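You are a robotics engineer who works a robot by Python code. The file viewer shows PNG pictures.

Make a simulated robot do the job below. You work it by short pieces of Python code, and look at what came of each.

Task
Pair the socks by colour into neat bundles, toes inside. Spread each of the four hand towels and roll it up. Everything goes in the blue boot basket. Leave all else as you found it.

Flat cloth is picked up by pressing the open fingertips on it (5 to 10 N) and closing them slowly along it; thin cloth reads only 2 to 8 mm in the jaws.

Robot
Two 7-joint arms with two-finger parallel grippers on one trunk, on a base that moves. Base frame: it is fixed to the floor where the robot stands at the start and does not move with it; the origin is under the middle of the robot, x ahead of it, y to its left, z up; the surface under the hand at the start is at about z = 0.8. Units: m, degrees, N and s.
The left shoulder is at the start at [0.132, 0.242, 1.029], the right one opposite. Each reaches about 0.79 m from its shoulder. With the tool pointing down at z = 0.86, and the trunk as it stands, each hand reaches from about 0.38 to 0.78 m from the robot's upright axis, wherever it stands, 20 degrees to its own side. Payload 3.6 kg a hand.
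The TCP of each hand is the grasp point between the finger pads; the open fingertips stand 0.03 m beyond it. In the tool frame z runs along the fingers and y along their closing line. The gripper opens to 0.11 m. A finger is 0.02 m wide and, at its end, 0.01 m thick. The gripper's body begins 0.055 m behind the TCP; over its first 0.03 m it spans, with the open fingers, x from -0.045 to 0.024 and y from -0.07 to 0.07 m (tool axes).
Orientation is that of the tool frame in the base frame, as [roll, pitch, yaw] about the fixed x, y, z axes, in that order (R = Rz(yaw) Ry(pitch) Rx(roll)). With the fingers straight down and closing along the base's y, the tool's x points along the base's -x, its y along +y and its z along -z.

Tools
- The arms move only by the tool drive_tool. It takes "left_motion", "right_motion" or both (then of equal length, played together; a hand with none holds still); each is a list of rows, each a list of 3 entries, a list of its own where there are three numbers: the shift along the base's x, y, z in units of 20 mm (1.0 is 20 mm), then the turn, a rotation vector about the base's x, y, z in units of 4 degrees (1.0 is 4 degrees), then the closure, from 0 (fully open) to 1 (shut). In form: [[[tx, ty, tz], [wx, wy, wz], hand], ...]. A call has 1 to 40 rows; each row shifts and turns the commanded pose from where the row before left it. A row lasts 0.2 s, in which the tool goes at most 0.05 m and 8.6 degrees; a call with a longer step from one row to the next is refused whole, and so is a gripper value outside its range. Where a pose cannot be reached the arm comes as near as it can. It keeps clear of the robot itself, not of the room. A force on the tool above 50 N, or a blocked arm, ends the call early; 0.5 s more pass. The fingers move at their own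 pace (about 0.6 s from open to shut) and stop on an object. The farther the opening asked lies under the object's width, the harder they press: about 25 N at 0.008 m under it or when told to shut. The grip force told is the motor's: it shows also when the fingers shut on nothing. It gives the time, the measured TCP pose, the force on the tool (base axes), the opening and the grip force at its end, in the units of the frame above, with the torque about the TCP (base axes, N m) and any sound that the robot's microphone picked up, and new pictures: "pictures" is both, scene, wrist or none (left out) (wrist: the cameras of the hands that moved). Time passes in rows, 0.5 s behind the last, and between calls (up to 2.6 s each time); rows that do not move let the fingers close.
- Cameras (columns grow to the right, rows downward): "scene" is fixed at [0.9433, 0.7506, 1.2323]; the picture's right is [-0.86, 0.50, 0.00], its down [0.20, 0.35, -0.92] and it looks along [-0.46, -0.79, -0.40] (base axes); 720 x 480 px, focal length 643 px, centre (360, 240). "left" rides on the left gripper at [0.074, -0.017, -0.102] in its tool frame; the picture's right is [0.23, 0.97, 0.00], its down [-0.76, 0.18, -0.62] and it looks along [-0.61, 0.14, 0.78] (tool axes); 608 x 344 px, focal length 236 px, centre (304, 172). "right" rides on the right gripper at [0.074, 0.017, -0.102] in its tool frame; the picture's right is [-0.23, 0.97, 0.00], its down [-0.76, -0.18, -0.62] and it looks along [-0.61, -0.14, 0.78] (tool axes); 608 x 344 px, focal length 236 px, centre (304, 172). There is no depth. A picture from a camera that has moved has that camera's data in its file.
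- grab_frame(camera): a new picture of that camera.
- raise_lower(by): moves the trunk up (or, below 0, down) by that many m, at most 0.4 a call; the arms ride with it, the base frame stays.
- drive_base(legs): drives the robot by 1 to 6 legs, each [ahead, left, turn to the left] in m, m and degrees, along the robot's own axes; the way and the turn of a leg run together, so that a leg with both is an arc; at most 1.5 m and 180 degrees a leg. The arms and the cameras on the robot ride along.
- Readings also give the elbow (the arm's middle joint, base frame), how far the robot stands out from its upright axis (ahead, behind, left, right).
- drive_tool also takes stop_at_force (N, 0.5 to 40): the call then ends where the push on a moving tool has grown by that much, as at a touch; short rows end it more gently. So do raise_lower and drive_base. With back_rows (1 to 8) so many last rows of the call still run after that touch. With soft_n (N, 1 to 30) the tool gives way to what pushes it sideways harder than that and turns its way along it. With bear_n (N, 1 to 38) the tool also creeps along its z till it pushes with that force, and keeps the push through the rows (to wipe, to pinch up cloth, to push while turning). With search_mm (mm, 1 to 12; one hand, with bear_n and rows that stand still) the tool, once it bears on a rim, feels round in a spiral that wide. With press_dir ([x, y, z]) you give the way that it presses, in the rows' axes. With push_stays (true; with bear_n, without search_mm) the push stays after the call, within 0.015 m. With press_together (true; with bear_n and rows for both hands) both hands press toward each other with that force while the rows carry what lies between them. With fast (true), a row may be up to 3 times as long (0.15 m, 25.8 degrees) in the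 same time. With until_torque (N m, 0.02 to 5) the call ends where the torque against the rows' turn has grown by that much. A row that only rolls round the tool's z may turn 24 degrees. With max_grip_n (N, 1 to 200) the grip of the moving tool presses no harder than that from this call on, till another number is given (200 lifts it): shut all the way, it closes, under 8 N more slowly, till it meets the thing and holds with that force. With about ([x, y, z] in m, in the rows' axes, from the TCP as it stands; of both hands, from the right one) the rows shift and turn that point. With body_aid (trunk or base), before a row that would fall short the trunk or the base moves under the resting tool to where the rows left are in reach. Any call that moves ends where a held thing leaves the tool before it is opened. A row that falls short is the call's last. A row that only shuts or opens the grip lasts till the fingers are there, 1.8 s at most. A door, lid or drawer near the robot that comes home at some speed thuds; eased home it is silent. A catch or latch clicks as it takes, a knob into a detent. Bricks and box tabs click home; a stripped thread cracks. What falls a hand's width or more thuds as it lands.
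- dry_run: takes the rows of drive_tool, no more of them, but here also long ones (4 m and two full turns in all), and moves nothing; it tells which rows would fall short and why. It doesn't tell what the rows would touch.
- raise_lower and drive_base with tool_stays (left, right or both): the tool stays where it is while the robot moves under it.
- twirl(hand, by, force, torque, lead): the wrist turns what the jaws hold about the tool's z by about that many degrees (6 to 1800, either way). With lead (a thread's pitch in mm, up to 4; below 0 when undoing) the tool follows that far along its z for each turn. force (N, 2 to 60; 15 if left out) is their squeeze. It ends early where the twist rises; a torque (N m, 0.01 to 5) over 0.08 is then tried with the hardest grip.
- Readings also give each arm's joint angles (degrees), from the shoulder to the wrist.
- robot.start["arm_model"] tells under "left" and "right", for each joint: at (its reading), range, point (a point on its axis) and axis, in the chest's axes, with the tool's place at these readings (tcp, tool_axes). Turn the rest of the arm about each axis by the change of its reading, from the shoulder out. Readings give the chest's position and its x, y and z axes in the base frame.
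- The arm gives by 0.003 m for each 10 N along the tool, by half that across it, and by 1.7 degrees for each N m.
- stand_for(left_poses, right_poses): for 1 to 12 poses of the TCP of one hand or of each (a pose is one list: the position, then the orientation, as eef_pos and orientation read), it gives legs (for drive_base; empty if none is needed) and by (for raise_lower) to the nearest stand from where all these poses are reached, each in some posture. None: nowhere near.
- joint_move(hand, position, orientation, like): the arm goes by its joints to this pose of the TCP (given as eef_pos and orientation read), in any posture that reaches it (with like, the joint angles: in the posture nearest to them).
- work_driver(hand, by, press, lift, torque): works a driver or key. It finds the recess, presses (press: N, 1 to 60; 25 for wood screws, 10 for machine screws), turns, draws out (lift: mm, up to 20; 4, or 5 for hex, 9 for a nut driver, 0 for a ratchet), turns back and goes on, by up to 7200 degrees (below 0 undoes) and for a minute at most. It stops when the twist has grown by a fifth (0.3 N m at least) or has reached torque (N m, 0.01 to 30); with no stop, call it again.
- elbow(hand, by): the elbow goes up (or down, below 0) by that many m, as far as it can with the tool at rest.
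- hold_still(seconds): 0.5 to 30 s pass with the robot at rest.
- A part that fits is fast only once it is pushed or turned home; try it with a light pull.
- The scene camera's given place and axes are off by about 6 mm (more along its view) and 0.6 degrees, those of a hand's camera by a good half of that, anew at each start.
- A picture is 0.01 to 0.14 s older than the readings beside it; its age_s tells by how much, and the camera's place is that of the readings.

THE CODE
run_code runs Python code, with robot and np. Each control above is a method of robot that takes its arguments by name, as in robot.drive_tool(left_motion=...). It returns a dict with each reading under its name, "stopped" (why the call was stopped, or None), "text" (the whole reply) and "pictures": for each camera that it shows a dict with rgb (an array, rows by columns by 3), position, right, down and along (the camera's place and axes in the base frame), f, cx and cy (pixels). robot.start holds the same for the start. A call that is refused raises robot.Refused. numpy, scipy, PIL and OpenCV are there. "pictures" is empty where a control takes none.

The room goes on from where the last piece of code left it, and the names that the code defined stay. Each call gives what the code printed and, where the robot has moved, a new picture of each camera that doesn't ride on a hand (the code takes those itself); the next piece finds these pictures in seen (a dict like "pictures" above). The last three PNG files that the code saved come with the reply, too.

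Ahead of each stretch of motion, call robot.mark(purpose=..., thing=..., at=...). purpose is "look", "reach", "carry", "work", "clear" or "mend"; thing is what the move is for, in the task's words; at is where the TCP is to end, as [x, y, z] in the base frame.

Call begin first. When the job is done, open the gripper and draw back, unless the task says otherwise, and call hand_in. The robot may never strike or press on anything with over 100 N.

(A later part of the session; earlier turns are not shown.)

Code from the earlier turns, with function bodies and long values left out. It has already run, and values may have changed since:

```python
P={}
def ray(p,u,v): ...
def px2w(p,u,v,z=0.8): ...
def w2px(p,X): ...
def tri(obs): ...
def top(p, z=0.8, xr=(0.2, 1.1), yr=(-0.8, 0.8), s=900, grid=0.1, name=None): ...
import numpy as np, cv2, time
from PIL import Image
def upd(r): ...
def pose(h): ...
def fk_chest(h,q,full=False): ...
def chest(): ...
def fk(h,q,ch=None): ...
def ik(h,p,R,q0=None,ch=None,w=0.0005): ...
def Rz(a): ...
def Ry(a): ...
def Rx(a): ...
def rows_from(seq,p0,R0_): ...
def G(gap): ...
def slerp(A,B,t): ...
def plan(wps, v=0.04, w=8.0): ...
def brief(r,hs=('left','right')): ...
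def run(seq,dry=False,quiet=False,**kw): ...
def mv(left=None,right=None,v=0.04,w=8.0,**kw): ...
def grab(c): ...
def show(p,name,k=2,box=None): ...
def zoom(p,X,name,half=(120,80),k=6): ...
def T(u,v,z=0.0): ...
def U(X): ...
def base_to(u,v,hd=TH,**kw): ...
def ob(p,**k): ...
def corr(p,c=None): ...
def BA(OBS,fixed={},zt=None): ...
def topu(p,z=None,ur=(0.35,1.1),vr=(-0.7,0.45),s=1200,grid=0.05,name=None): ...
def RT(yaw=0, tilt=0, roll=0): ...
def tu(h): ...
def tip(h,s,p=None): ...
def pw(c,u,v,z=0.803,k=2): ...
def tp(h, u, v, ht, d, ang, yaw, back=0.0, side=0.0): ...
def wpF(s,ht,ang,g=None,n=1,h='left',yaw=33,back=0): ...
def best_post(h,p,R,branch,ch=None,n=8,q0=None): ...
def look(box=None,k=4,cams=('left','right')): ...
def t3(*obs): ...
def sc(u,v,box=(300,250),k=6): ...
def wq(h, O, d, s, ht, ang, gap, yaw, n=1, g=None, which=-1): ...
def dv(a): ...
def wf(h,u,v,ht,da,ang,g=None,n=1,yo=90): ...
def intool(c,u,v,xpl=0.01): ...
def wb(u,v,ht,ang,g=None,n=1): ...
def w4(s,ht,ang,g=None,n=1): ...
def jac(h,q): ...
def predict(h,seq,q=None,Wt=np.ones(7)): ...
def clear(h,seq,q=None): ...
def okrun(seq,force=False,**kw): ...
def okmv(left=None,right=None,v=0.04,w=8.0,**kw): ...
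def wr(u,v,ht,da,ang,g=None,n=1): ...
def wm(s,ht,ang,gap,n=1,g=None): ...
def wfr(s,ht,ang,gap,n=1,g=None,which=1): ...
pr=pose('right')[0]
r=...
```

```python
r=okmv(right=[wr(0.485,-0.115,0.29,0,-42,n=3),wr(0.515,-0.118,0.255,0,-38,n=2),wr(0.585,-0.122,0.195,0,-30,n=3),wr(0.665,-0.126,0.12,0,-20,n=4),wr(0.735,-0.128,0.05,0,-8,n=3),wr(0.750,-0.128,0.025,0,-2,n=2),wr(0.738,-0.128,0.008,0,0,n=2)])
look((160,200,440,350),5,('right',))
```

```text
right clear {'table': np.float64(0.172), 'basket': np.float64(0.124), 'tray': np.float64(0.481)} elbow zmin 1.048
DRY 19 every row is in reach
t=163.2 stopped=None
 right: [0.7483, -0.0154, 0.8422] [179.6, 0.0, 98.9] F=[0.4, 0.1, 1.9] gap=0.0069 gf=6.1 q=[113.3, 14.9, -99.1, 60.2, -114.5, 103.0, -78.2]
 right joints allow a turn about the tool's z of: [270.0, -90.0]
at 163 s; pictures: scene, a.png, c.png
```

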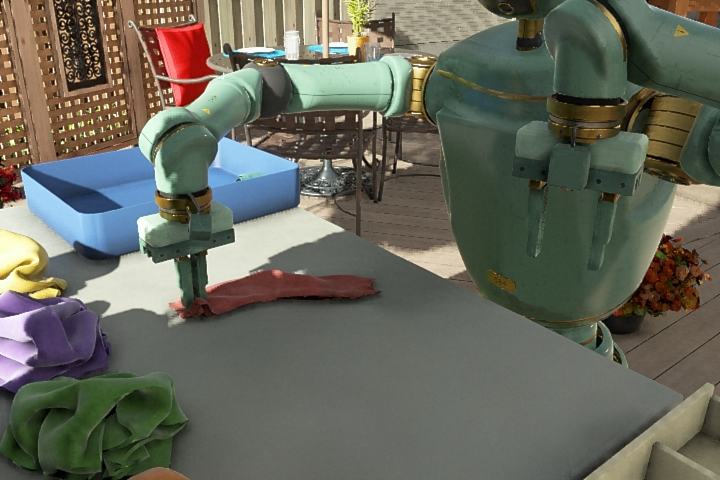

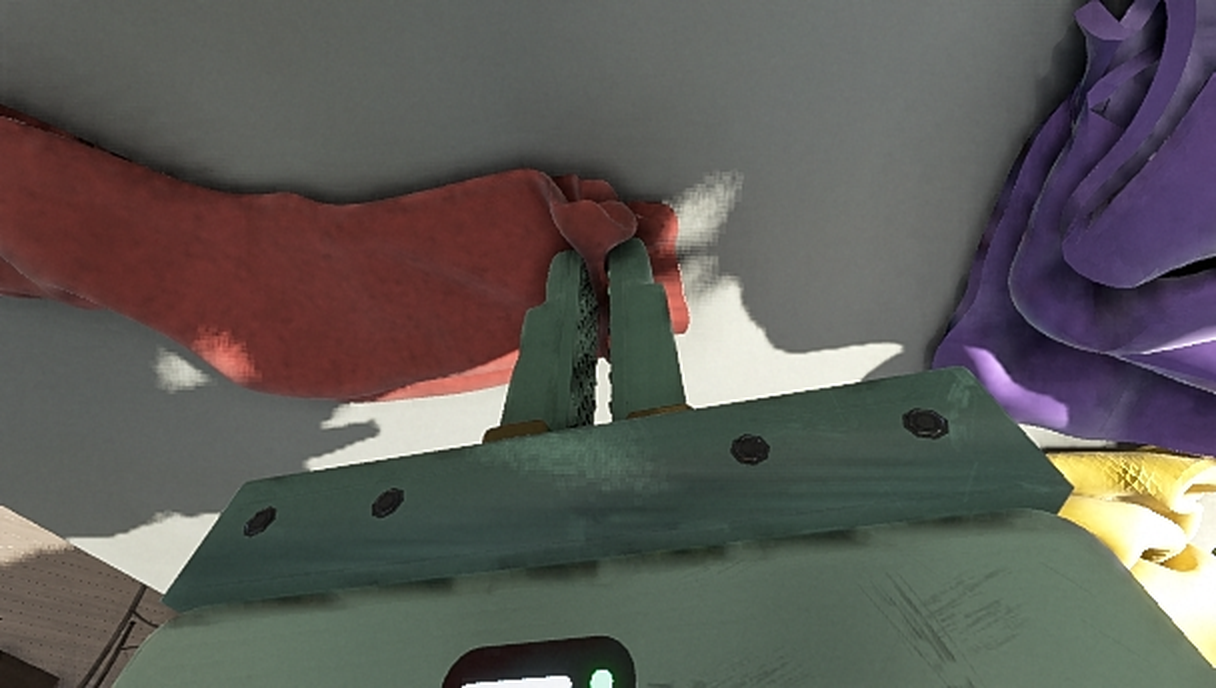

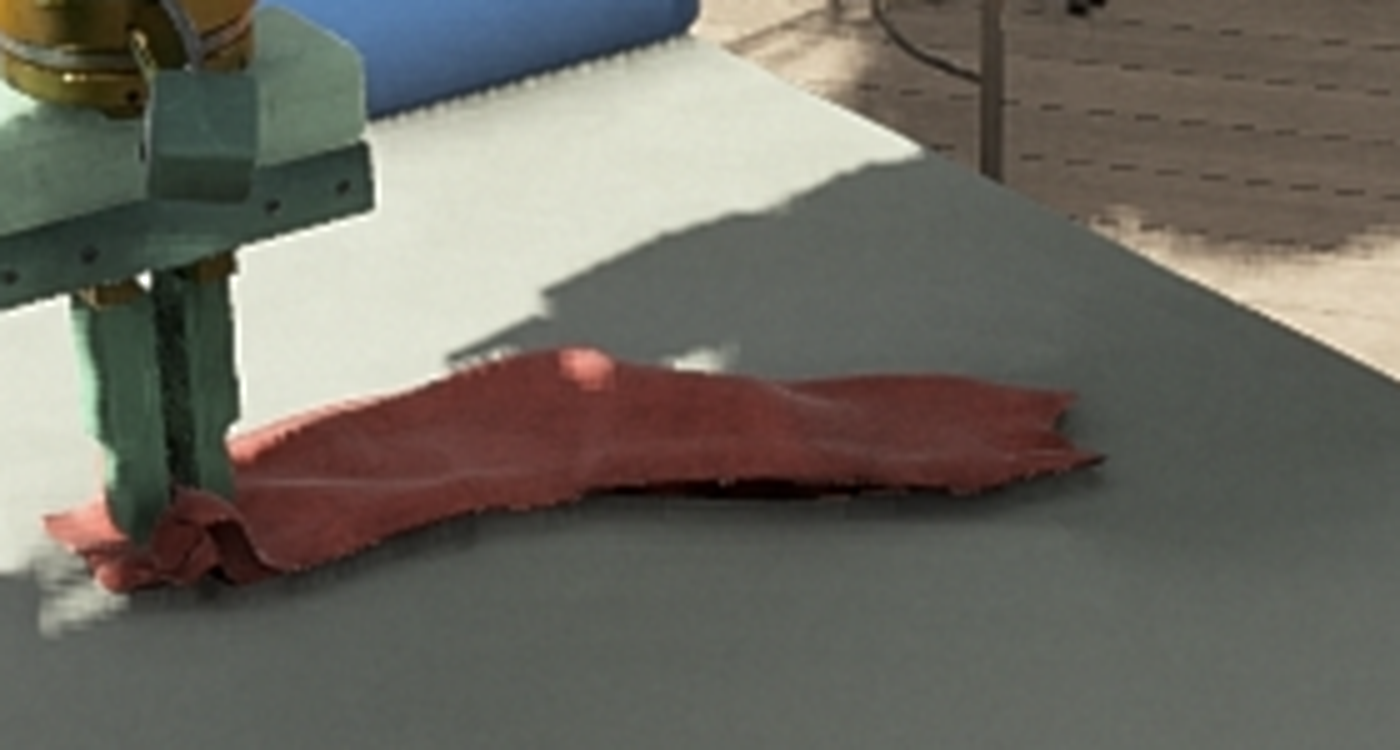

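```python
r=okmv(right=[wr(0.739,-0.128,0.006,0,2,n=1),wr(0.755,-0.128,0.0055,0,2,G(0.042),n=4),wr(0.752,-0.128,0.05,0,0,None,n=2),wr(0.64,-0.09,0.075,-20,0,None,n=4),wr(0.54,-0.035,0.06,-42,0,G(0.04),n=4)])
look((160,200,440,350),5,('right',))
A=topu(P['right'],z=0.81,ur=(0.44,0.80),vr=(-0.20,0.06),s=2600,grid=0.02);B=topu(P['scene'],z=0.808,ur=(0.44,0.80),vr=(-0.20,0.06),s=2600,grid=0.02)
Image.fromarray(np.hstack([A,B])).save('b.png')
```

```text
right clear {'table': np.float64(0.169), 'basket': np.float64(0.129), 'tray': np.float64(0.416)} elbow zmin 1.046
DRY 15 every row is in reach
t=166.7 stopped=None
 right: [0.5392, 0.0462, 0.8941] [179.9, -0.2, 56.4] F=[-0.2, 0.2, 0.1] gap=0.042 gf=0.1 q=[113.7, 17.7, -85.3, 106.9, -122.2, 115.9, 2.8]
 right joints allow a turn about the tool's z of: [190.0, -180.0]
at 167 s; pictures: scene, a.png, c.png, b.png
```

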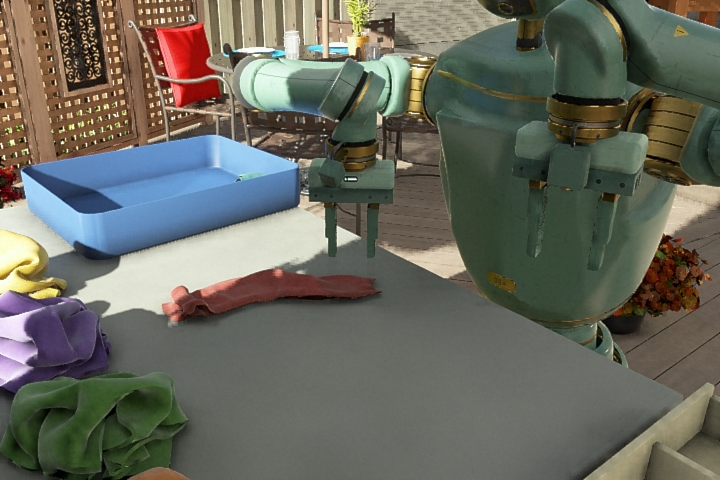

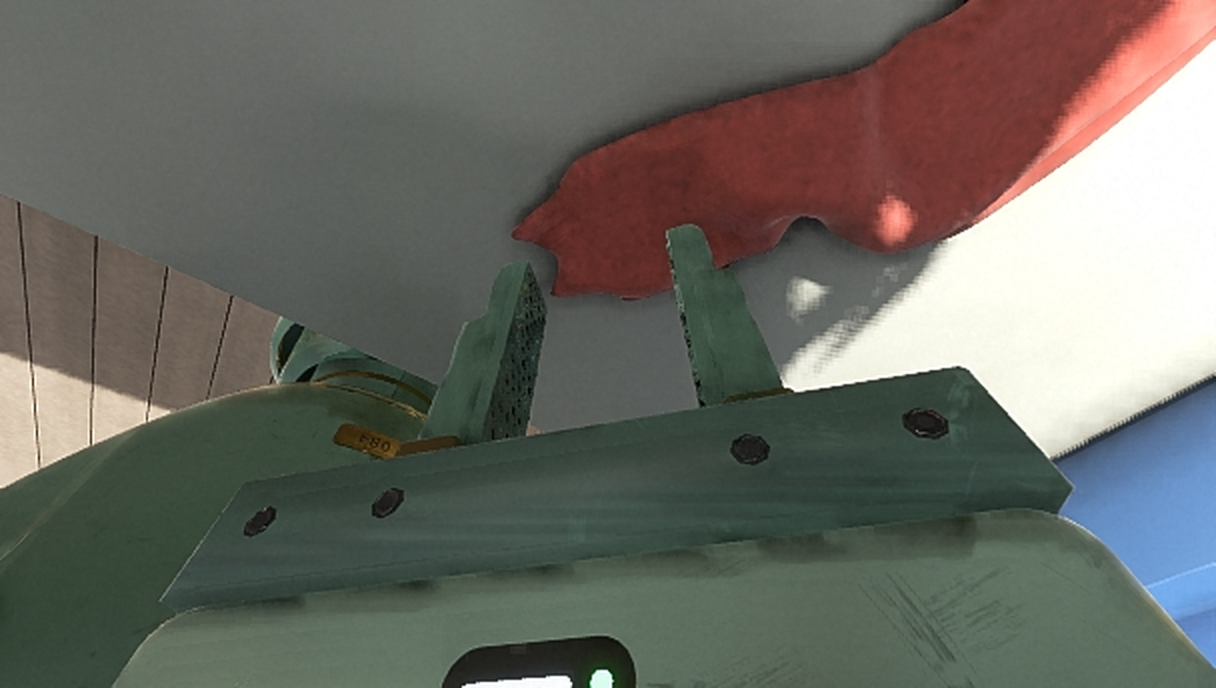

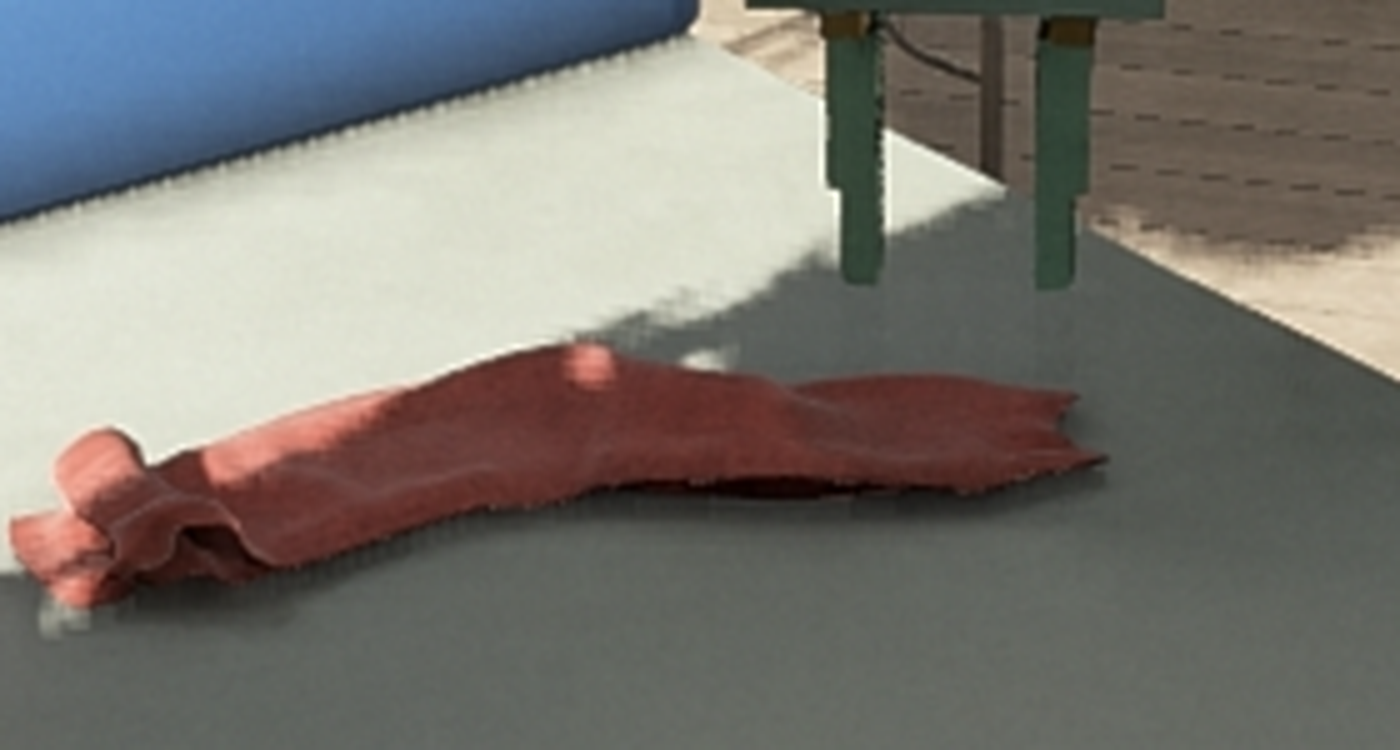

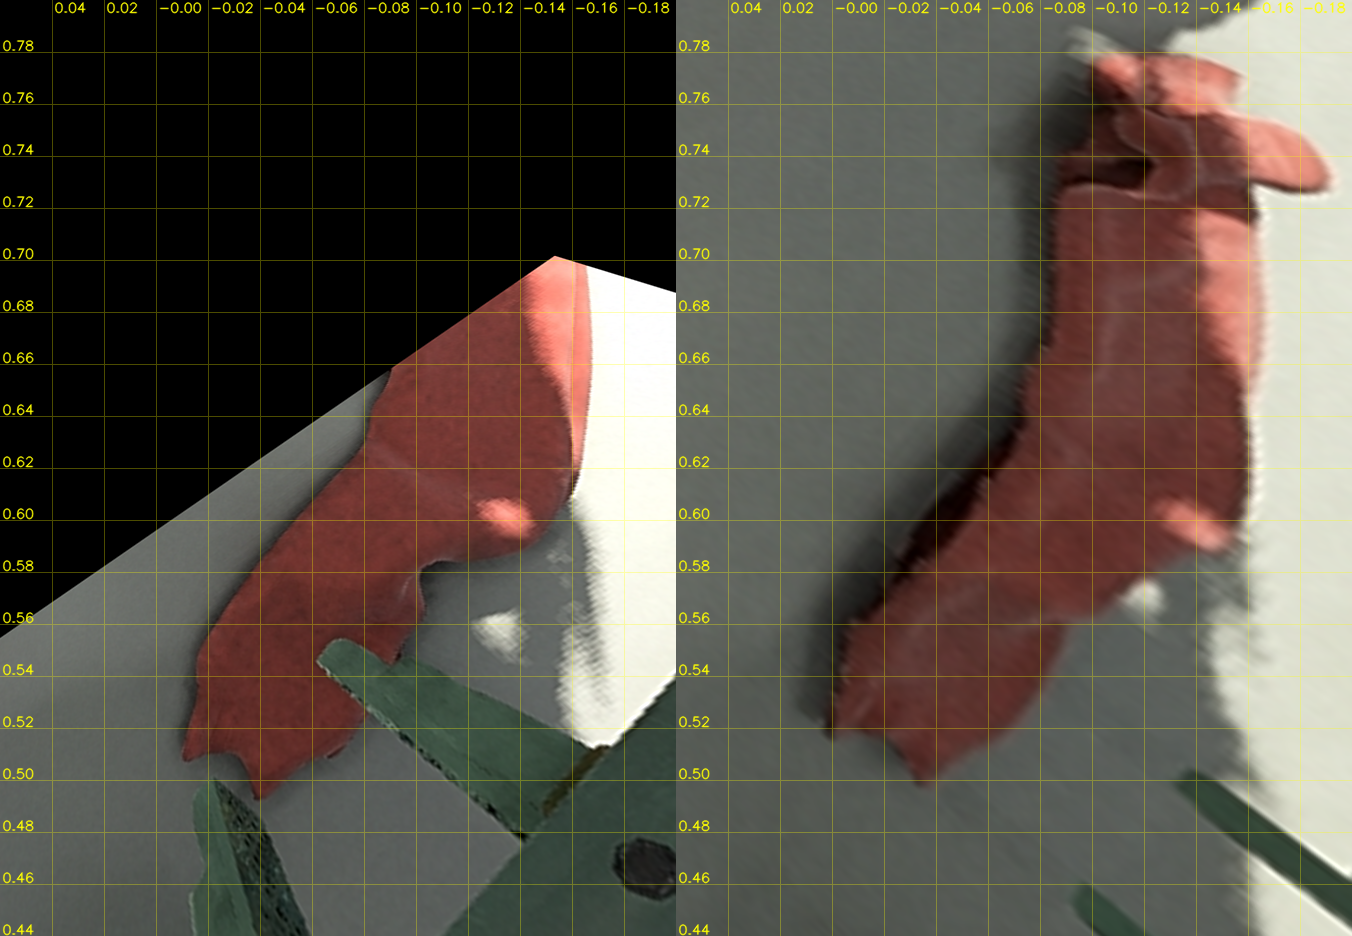

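```python
robot.mark(purpose='work',thing='red socks',at=list(T(0.61,-0.10,0.85)))
d8=dv(-34); O8=np.array([0.502,-0.027,0]); q=O8+d8*0.027
r=mv(right=[wr(q[0],q[1],0.016,-34,-2,G(0.042),n=2),wr(q[0],q[1],0.005,-34,-2,n=1)],quiet=True)
pr=pose('right')[0]
r=mv(right=[(None,None,None,4),(pr+T(*d8)*0.013,None,G(0.014),6),(pr+T(*d8)*0.016,None,1.0,1)],bear_n=7)
look((220,220,440,350),6,('right',))
```

```text
t=170.5 stopped=None
 right: [0.538, 0.0304, 0.8365] [178.1, 0.0, 65.0] F=[-1.4, 1.5, 6.6] gap=0.0044 gf=6.0 q=[109.2, 20.3, -91.1, 111.1, -126.4, 109.4, -1.1]
 right joints allow a turn about the tool's z of: [200.0, -180.0]
at 171 s; pictures: scene, a.png, c.png
```

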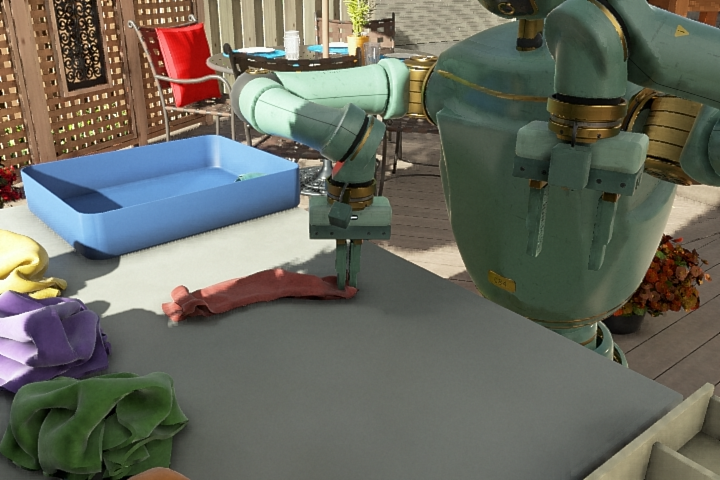

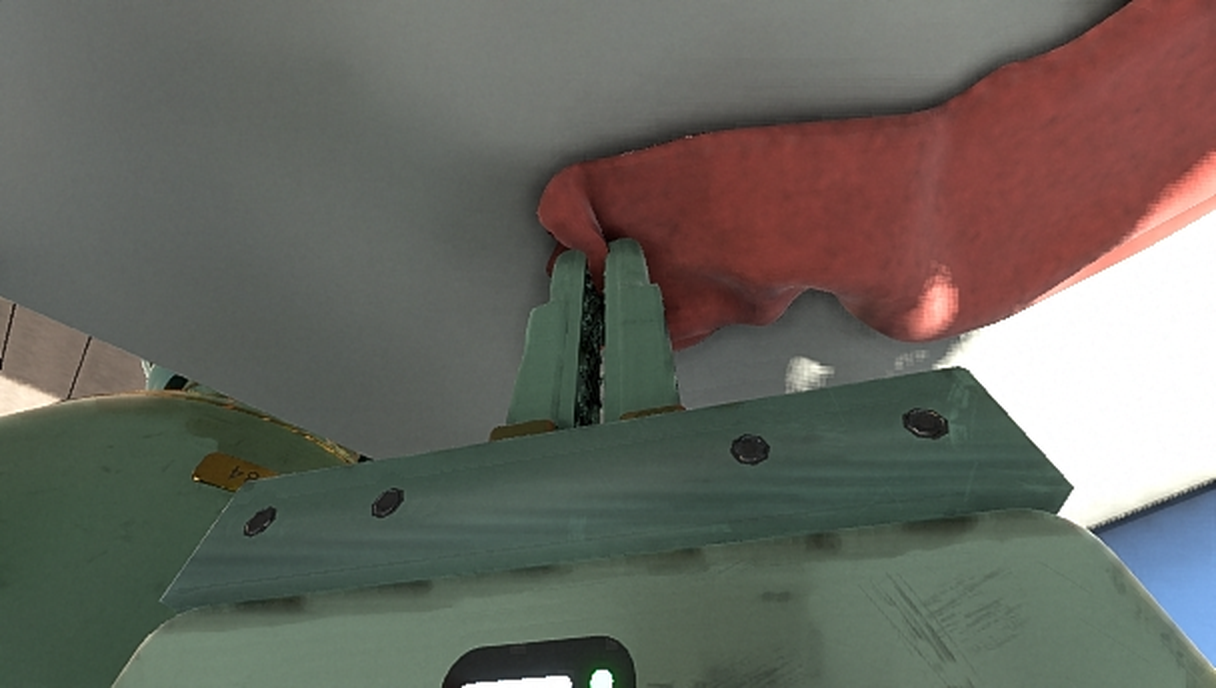

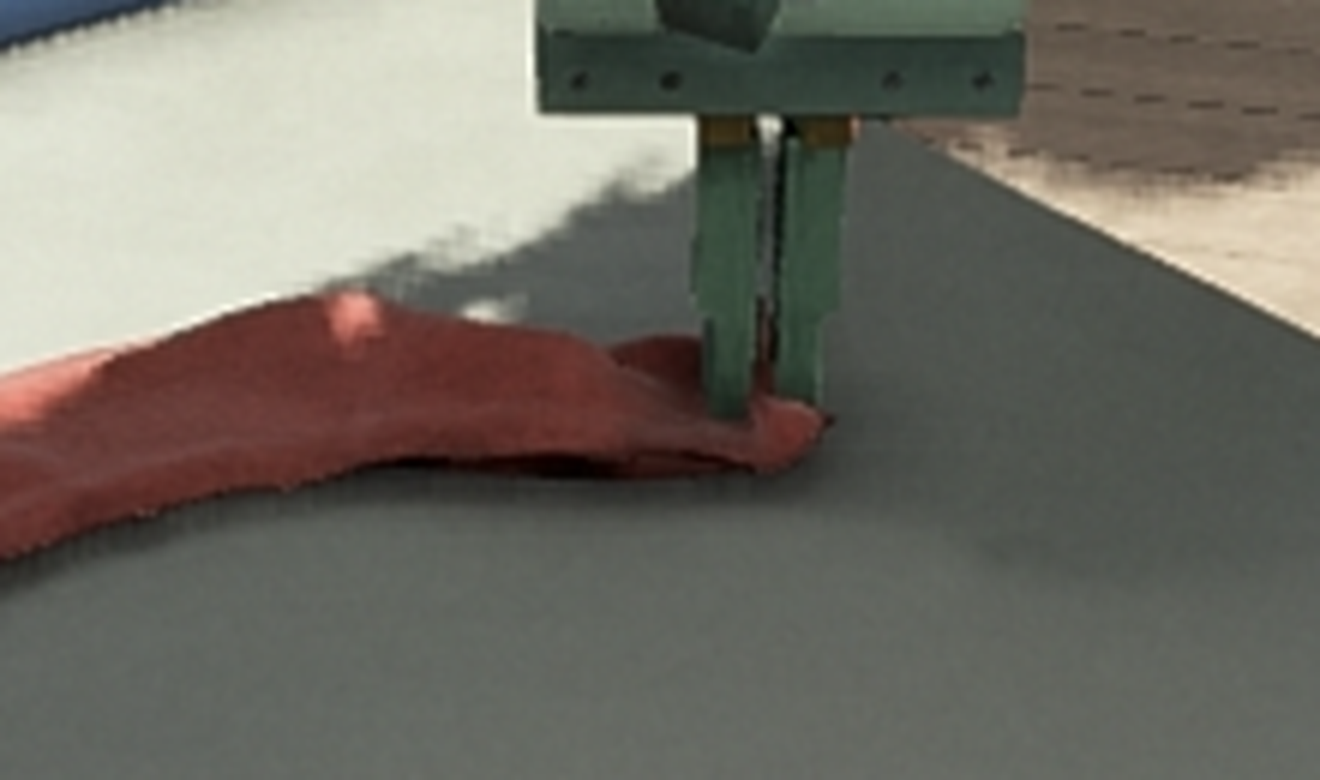

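```python
F0=tu('right'); print(F0)
def w8(s,ht,ang,g=None,n=1):
    q=F0+dv(-37)*s; return wr(q[0],q[1],ht,-36,ang,g,n)
r=okmv(right=[w8(0.004,0.025,3,n=2),w8(0.022,0.048,12,n=2),w8(0.042,0.056,18,n=1)])
look((220,220,440,350),6,('right',))
```

```text
[ 0.53649681 -0.05039182  0.8365    ]
right clear {'table': np.float64(0.172), 'basket': np.float64(0.099), 'tray': np.float64(0.413)} elbow zmin 1.034
DRY 5 every row is in reach
t=172.0 stopped=None
 right: [0.5845, 0.0058, 0.887] [-161.8, 0.0, 62.4] F=[-0.8, 0.1, -0.6] gap=0.0042 gf=5.2 q=[108.8, 27.1, -83.3, 95.4, -108.2, 112.4, -21.2]
 right joints allow a turn about the tool's z of: [220.0, -150.0]
at 172 s; pictures: scene, a.png, c.png
```

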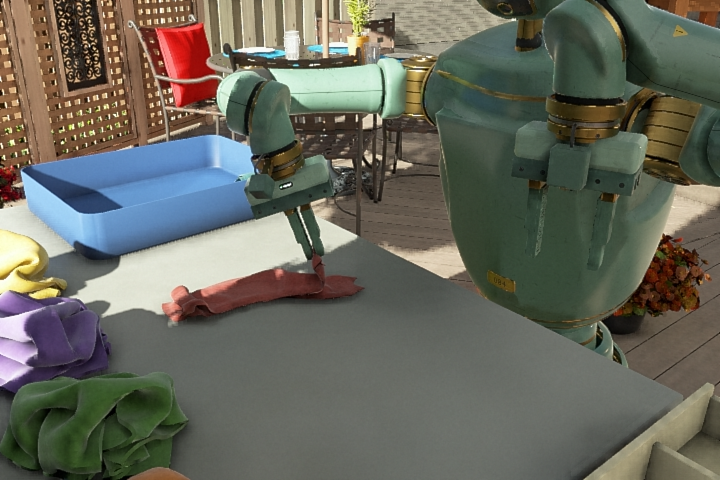

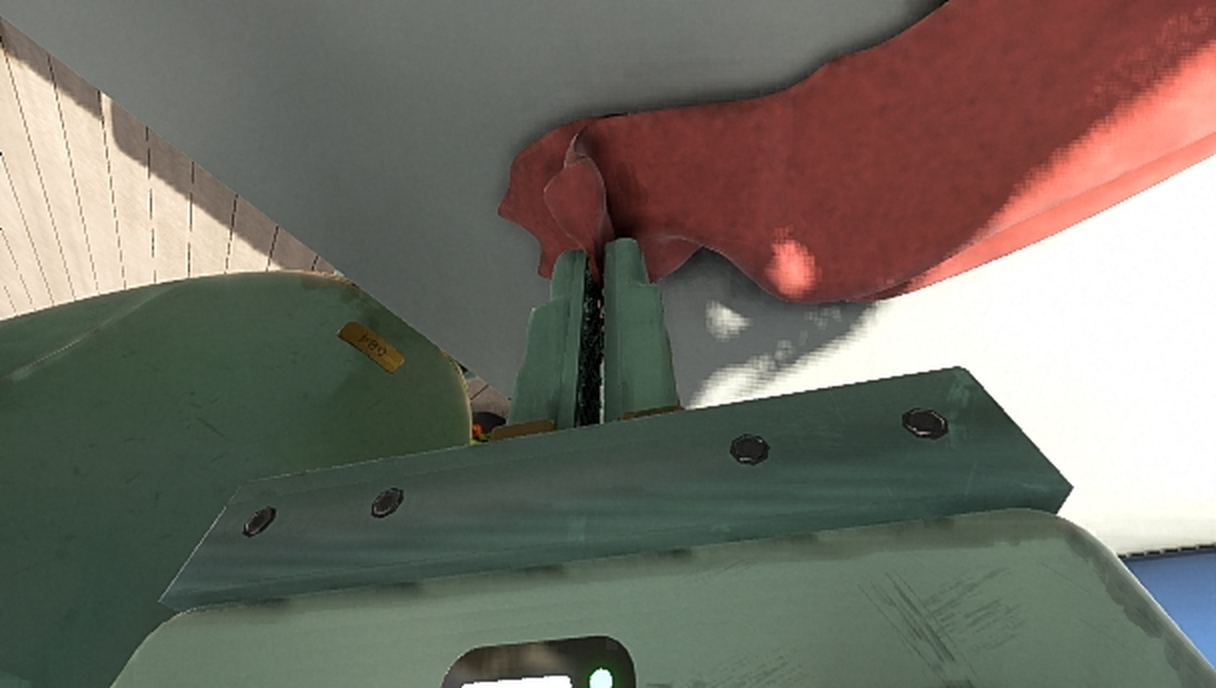

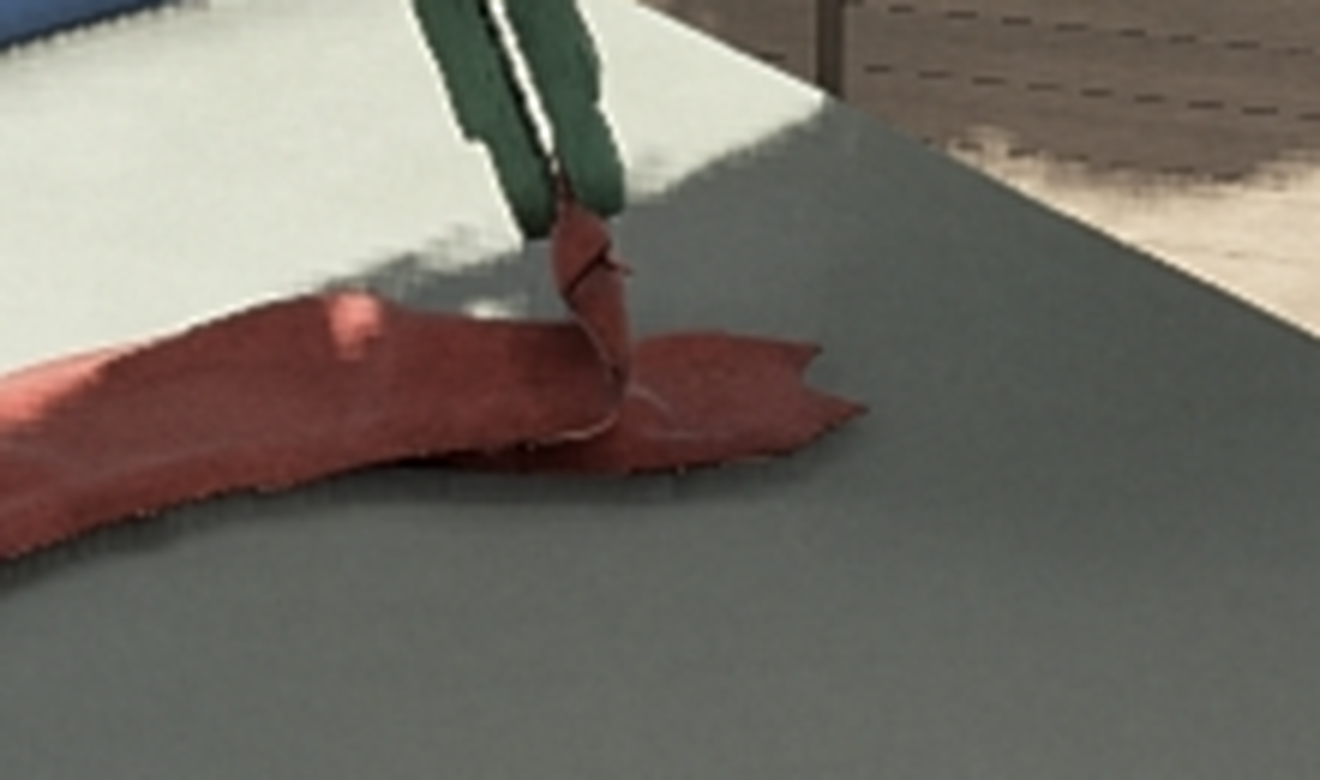

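```python
r=okmv(right=[w8(0.072,0.046,24,n=2),w8(0.092,0.026,27,n=2),w8(0.096,0.018,27,n=1),w8(0.106,0.020,24,G(0.024),n=2),w8(0.108,0.05,18,G(0.03),n=2),w8(0.03,0.06,0,G(0.036),n=4),w8(0.0,0.04,-2,None,n=2)])
look((220,220,440,350),6,('right',))
topu(P['right'],z=0.81,ur=(0.48,0.68),vr=(-0.18,0.02),s=4000,grid=0.02,name='b.png');
```

```text
right clear {'table': np.float64(0.152), 'basket': np.float64(0.077), 'tray': np.float64(0.417)} elbow zmin 1.012
DRY 15 every row is in reach
t=175.4 stopped=None
 right: [0.5368, 0.0303, 0.8736] [178.0, 0.2, 62.5] F=[-0.2, 0.1, 0.2] gap=0.0359 gf=0.1 q=[113.8, 20.0, -89.1, 110.9, -122.7, 112.6, -0.3]
 right joints allow a turn about the tool's z of: [200.0, -180.0]
at 175 s; pictures: scene, a.png, c.png, b.png
```

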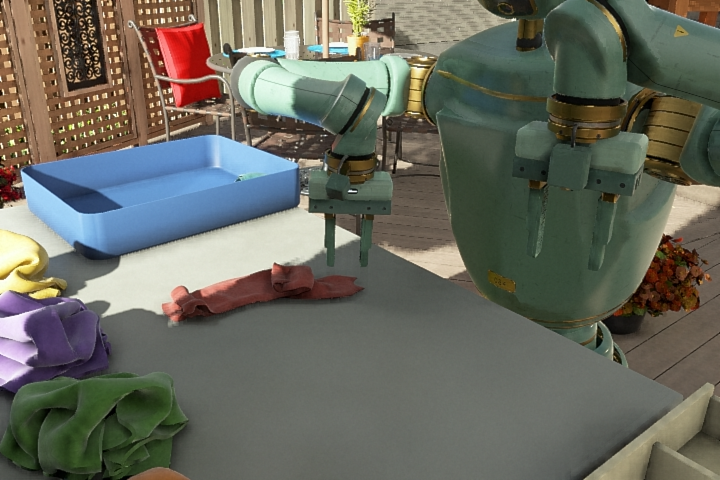

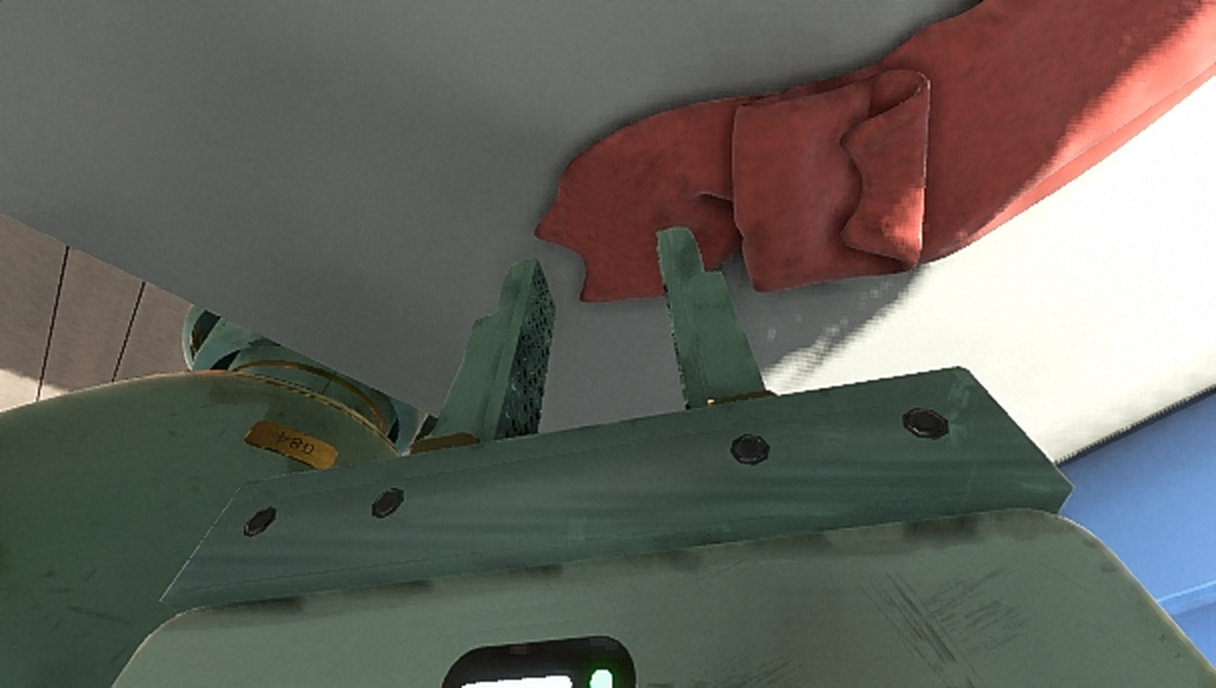

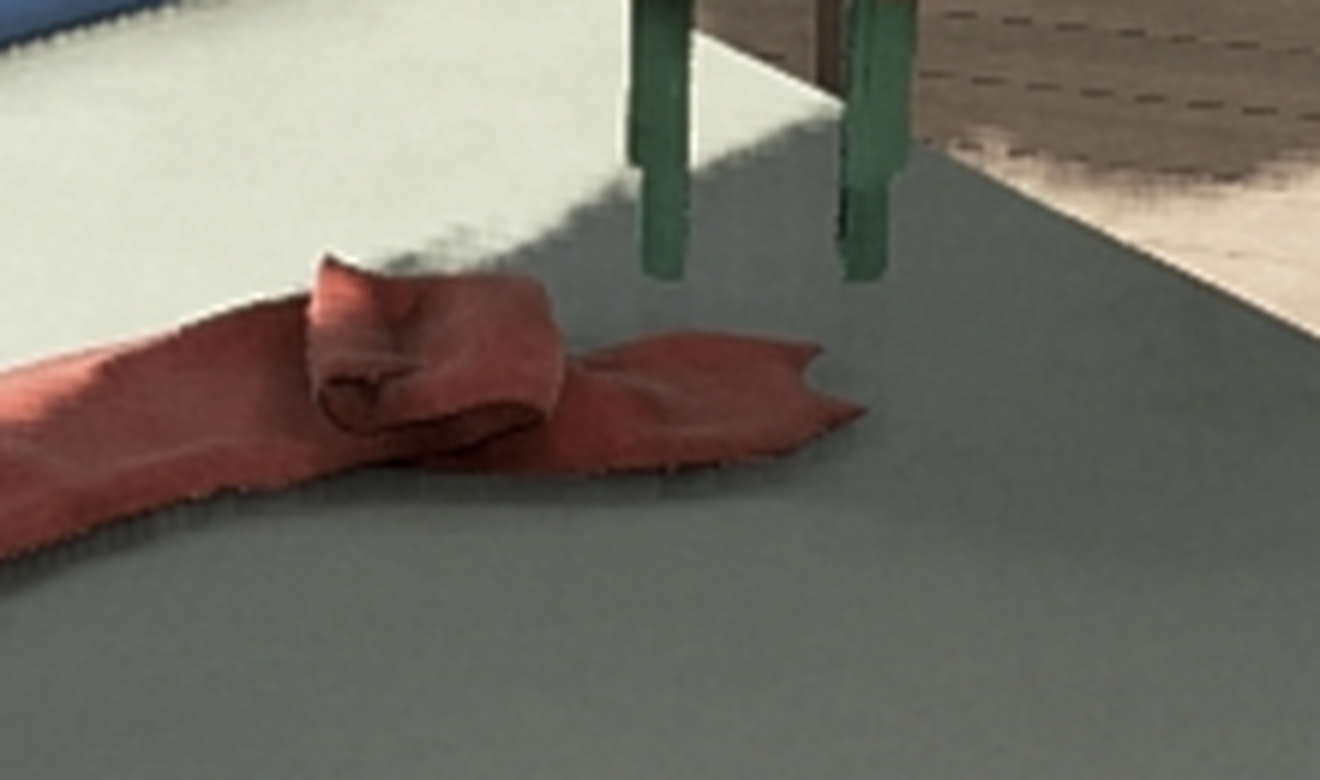

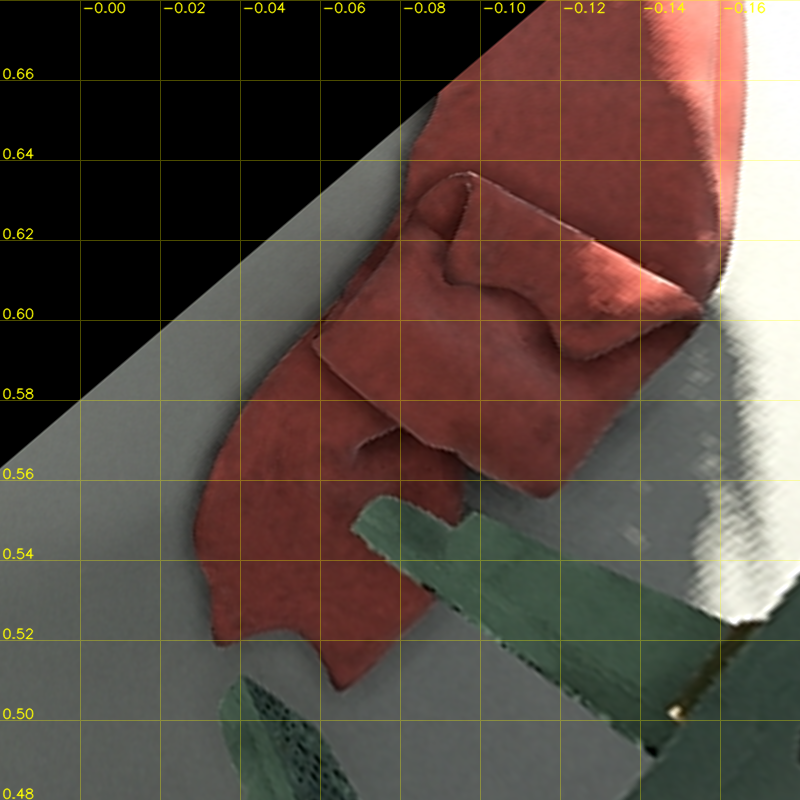

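```python
d9=dv(-24); O9=np.array([0.513,-0.049,0]); q=O9+d9*0.021
r=mv(right=[wr(q[0],q[1],0.014,-24,-1,G(0.032),n=2),wr(q[0],q[1],0.004,-24,-1,n=1)],quiet=True)
pr=pose('right')[0]
r=mv(right=[(None,None,None,4),(pr+T(*d9)*0.009,None,G(0.012),5),(pr+T(*d9)*0.013,None,1.0,1)],bear_n=6)
if r['right_finger_gap']>0.0015:
    r=okmv(right=[wr(0.546,-0.066,0.025,-26,4,n=2),wr(0.565,-0.078,0.044,-30,14,n=2),wr(0.590,-0.096,0.044,-33,24,n=2),wr(0.608,-0.110,0.028,-34,28,n=2),wr(0.617,-0.116,0.028,-34,25,G(0.024),n=2),wr(0.618,-0.117,0.056,-33,18,G(0.03),n=2),wr(0.595,-0.10,0.066,-30,0,G(0.036),n=3)])
look((200,220,420,350),6,('right',))
topu(P['right'],z=0.815,ur=(0.52,0.72),vr=(-0.20,0.0),s=4000,grid=0.02,name='b.png');
```

```text
t=179.0 stopped=None
 right: [0.5463, 0.0198, 0.835] [178.9, 0.1, 74.7] F=[-1.7, 0.3, 6.0] gap=0.0044 gf=7.6 q=[109.8, 22.4, -92.2, 110.9, -124.5, 107.4, -12.3]
 right joints allow a turn about the tool's z of: [210.0, -170.0]
right clear {'table': np.float64(0.16), 'basket': np.float64(0.085), 'tray': np.float64(0.425)} elbow zmin 1.02
DRY 15 every row is in reach
t=182.3 stopped=None
 right: [0.604, -0.01, 0.8977] [179.9, -0.3, 68.2] F=[-0.3, -0.2, -0.4] gap=0.0344 gf=0.0 q=[117.4, 27.0, -90.4, 101.6, -118.1, 112.0, -21.8]
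 right joints allow a turn about the tool's z of: [220.0, -150.0]
at 182 s; pictures: scene, a.png, c.png, b.png
```

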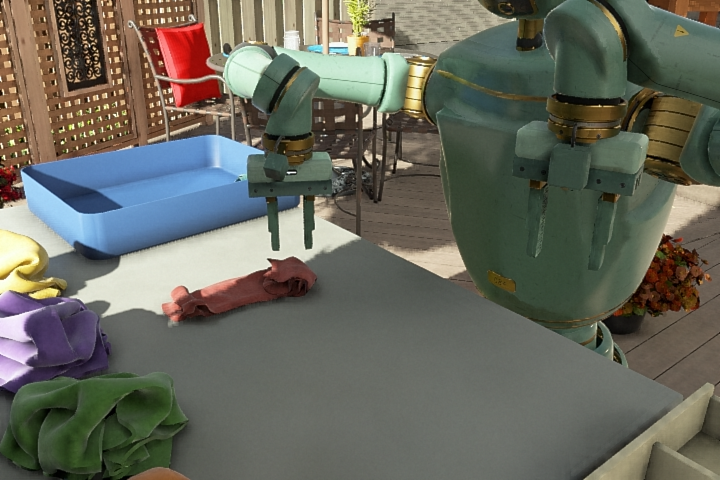

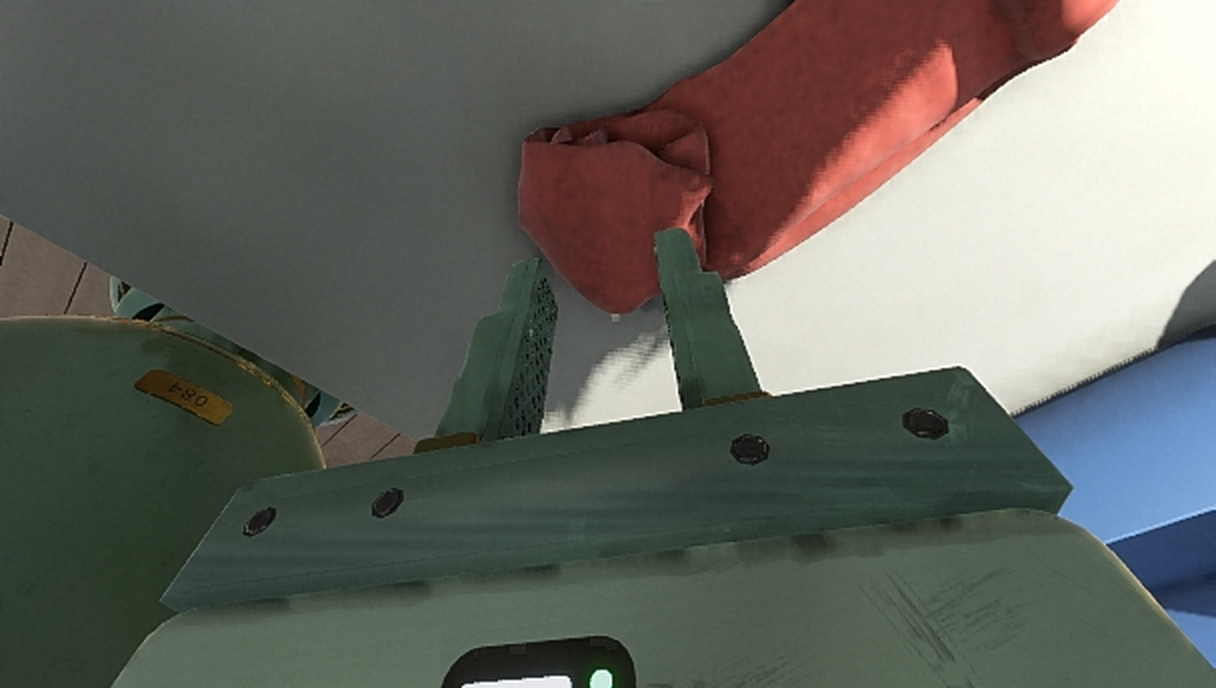

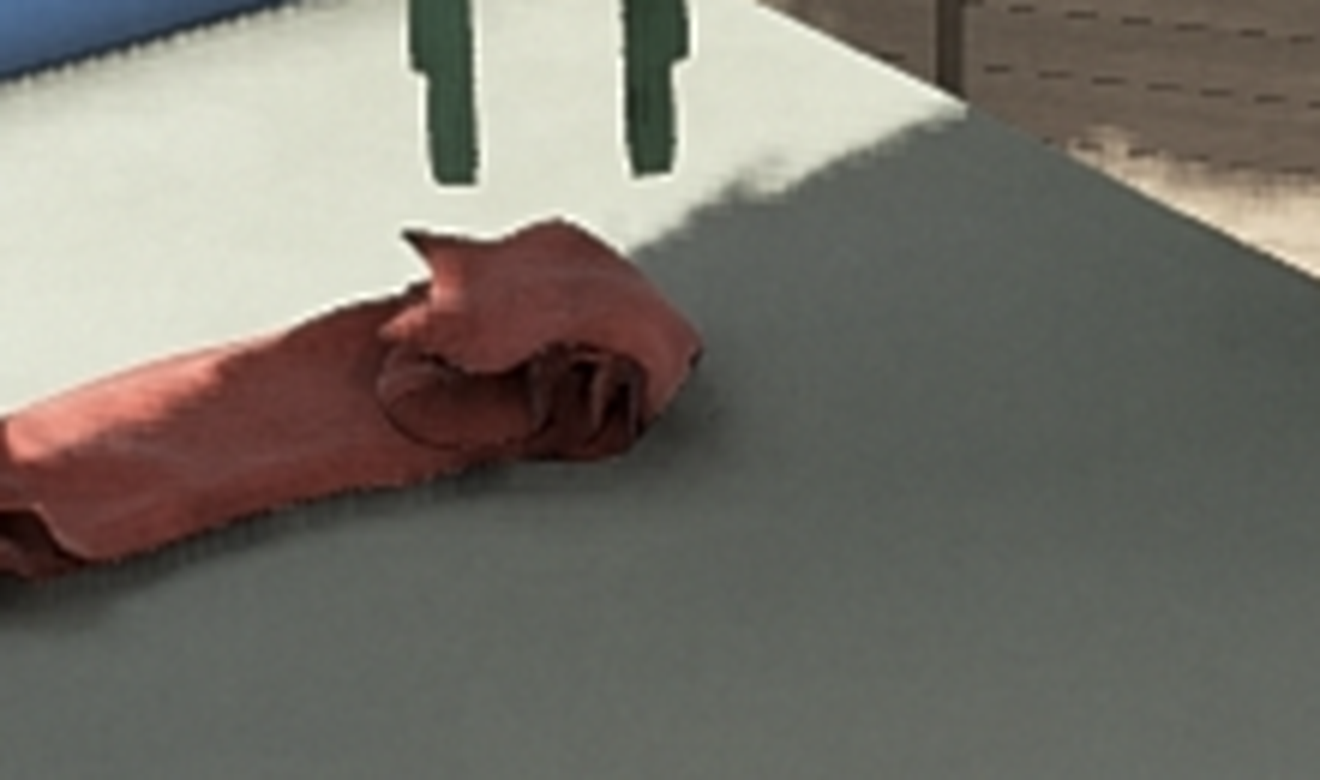

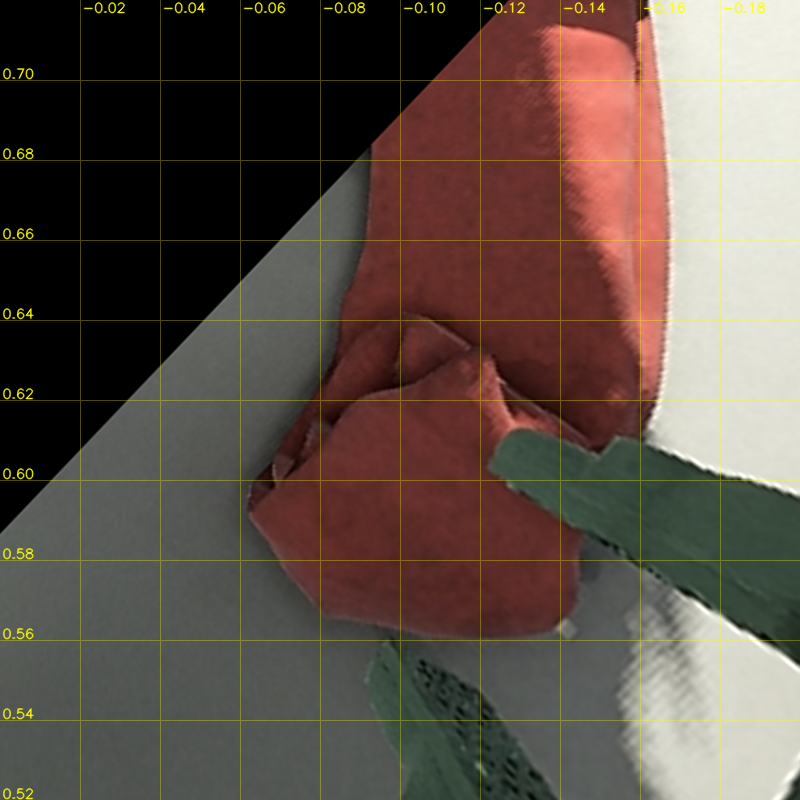

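```python
d10=dv(-26); O10=np.array([0.568,-0.094])
Rw=[wq('right',O10,d10,-0.010,0.042,-6,0.044,-116,2),wq('right',O10,d10,-0.009,0.003,-9,0.044,-116,3),wq('right',O10,d10,0.031,0.009,-5,0.016,-116,4,which=1),wq('right',O10,d10,0.031,0.010,-2,0.009,-116,1,g=1.0,which=1),(None,None,None,1)]
r=okmv(right=Rw)
P['right']=grab('right'); show(P['right'],'b.png')
if r and r['right_finger_gap']>0.004:
    Rw=[wr(0.594,-0.106,0.030,-24,3,n=2),wr(0.608,-0.113,0.052,-18,10,n=2),wr(0.632,-0.121,0.058,-10,17,n=2),wr(0.658,-0.125,0.044,-5,23,n=2),wr(0.670,-0.126,0.026,-4,25,n=2)]
    r=okmv(right=Rw)
look((150,220,370,350),6,('right',))
```

```text
right clear {'table': np.float64(0.168), 'basket': np.float64(0.109), 'tray': np.float64(0.439)} elbow zmin 1.046
DRY 11 every row is in reach
t=184.9 stopped=None
 right: [0.5996, -0.0151, 0.8448] [178.2, 0.0, 73.0] F=[-0.3, 0.3, 2.8] gap=0.0082 gf=22.6 q=[112.6, 28.0, -93.8, 105.1, -122.3, 106.1, -21.4]
 right joints allow a turn about the tool's z of: [220.0, -150.0]
right clear {'table': np.float64(0.169), 'basket': np.float64(0.112), 'tray': np.float64(0.465)} elbow zmin 1.051
DRY 10 every row is in reach
t=187.3 stopped=None
 right: [0.6946, -0.0244, 0.8569] [-155.1, 0.3, 94.8] F=[-1.2, 0.2, -0.4] gap=0.0078 gf=22.5 q=[115.6, 8.9, -108.2, 46.9, -103.1, 127.8, -95.7]
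 right joints allow a turn about the tool's z of: [290.0, -70.0]
at 187 s; pictures: scene, b.png, a.png, c.png
```

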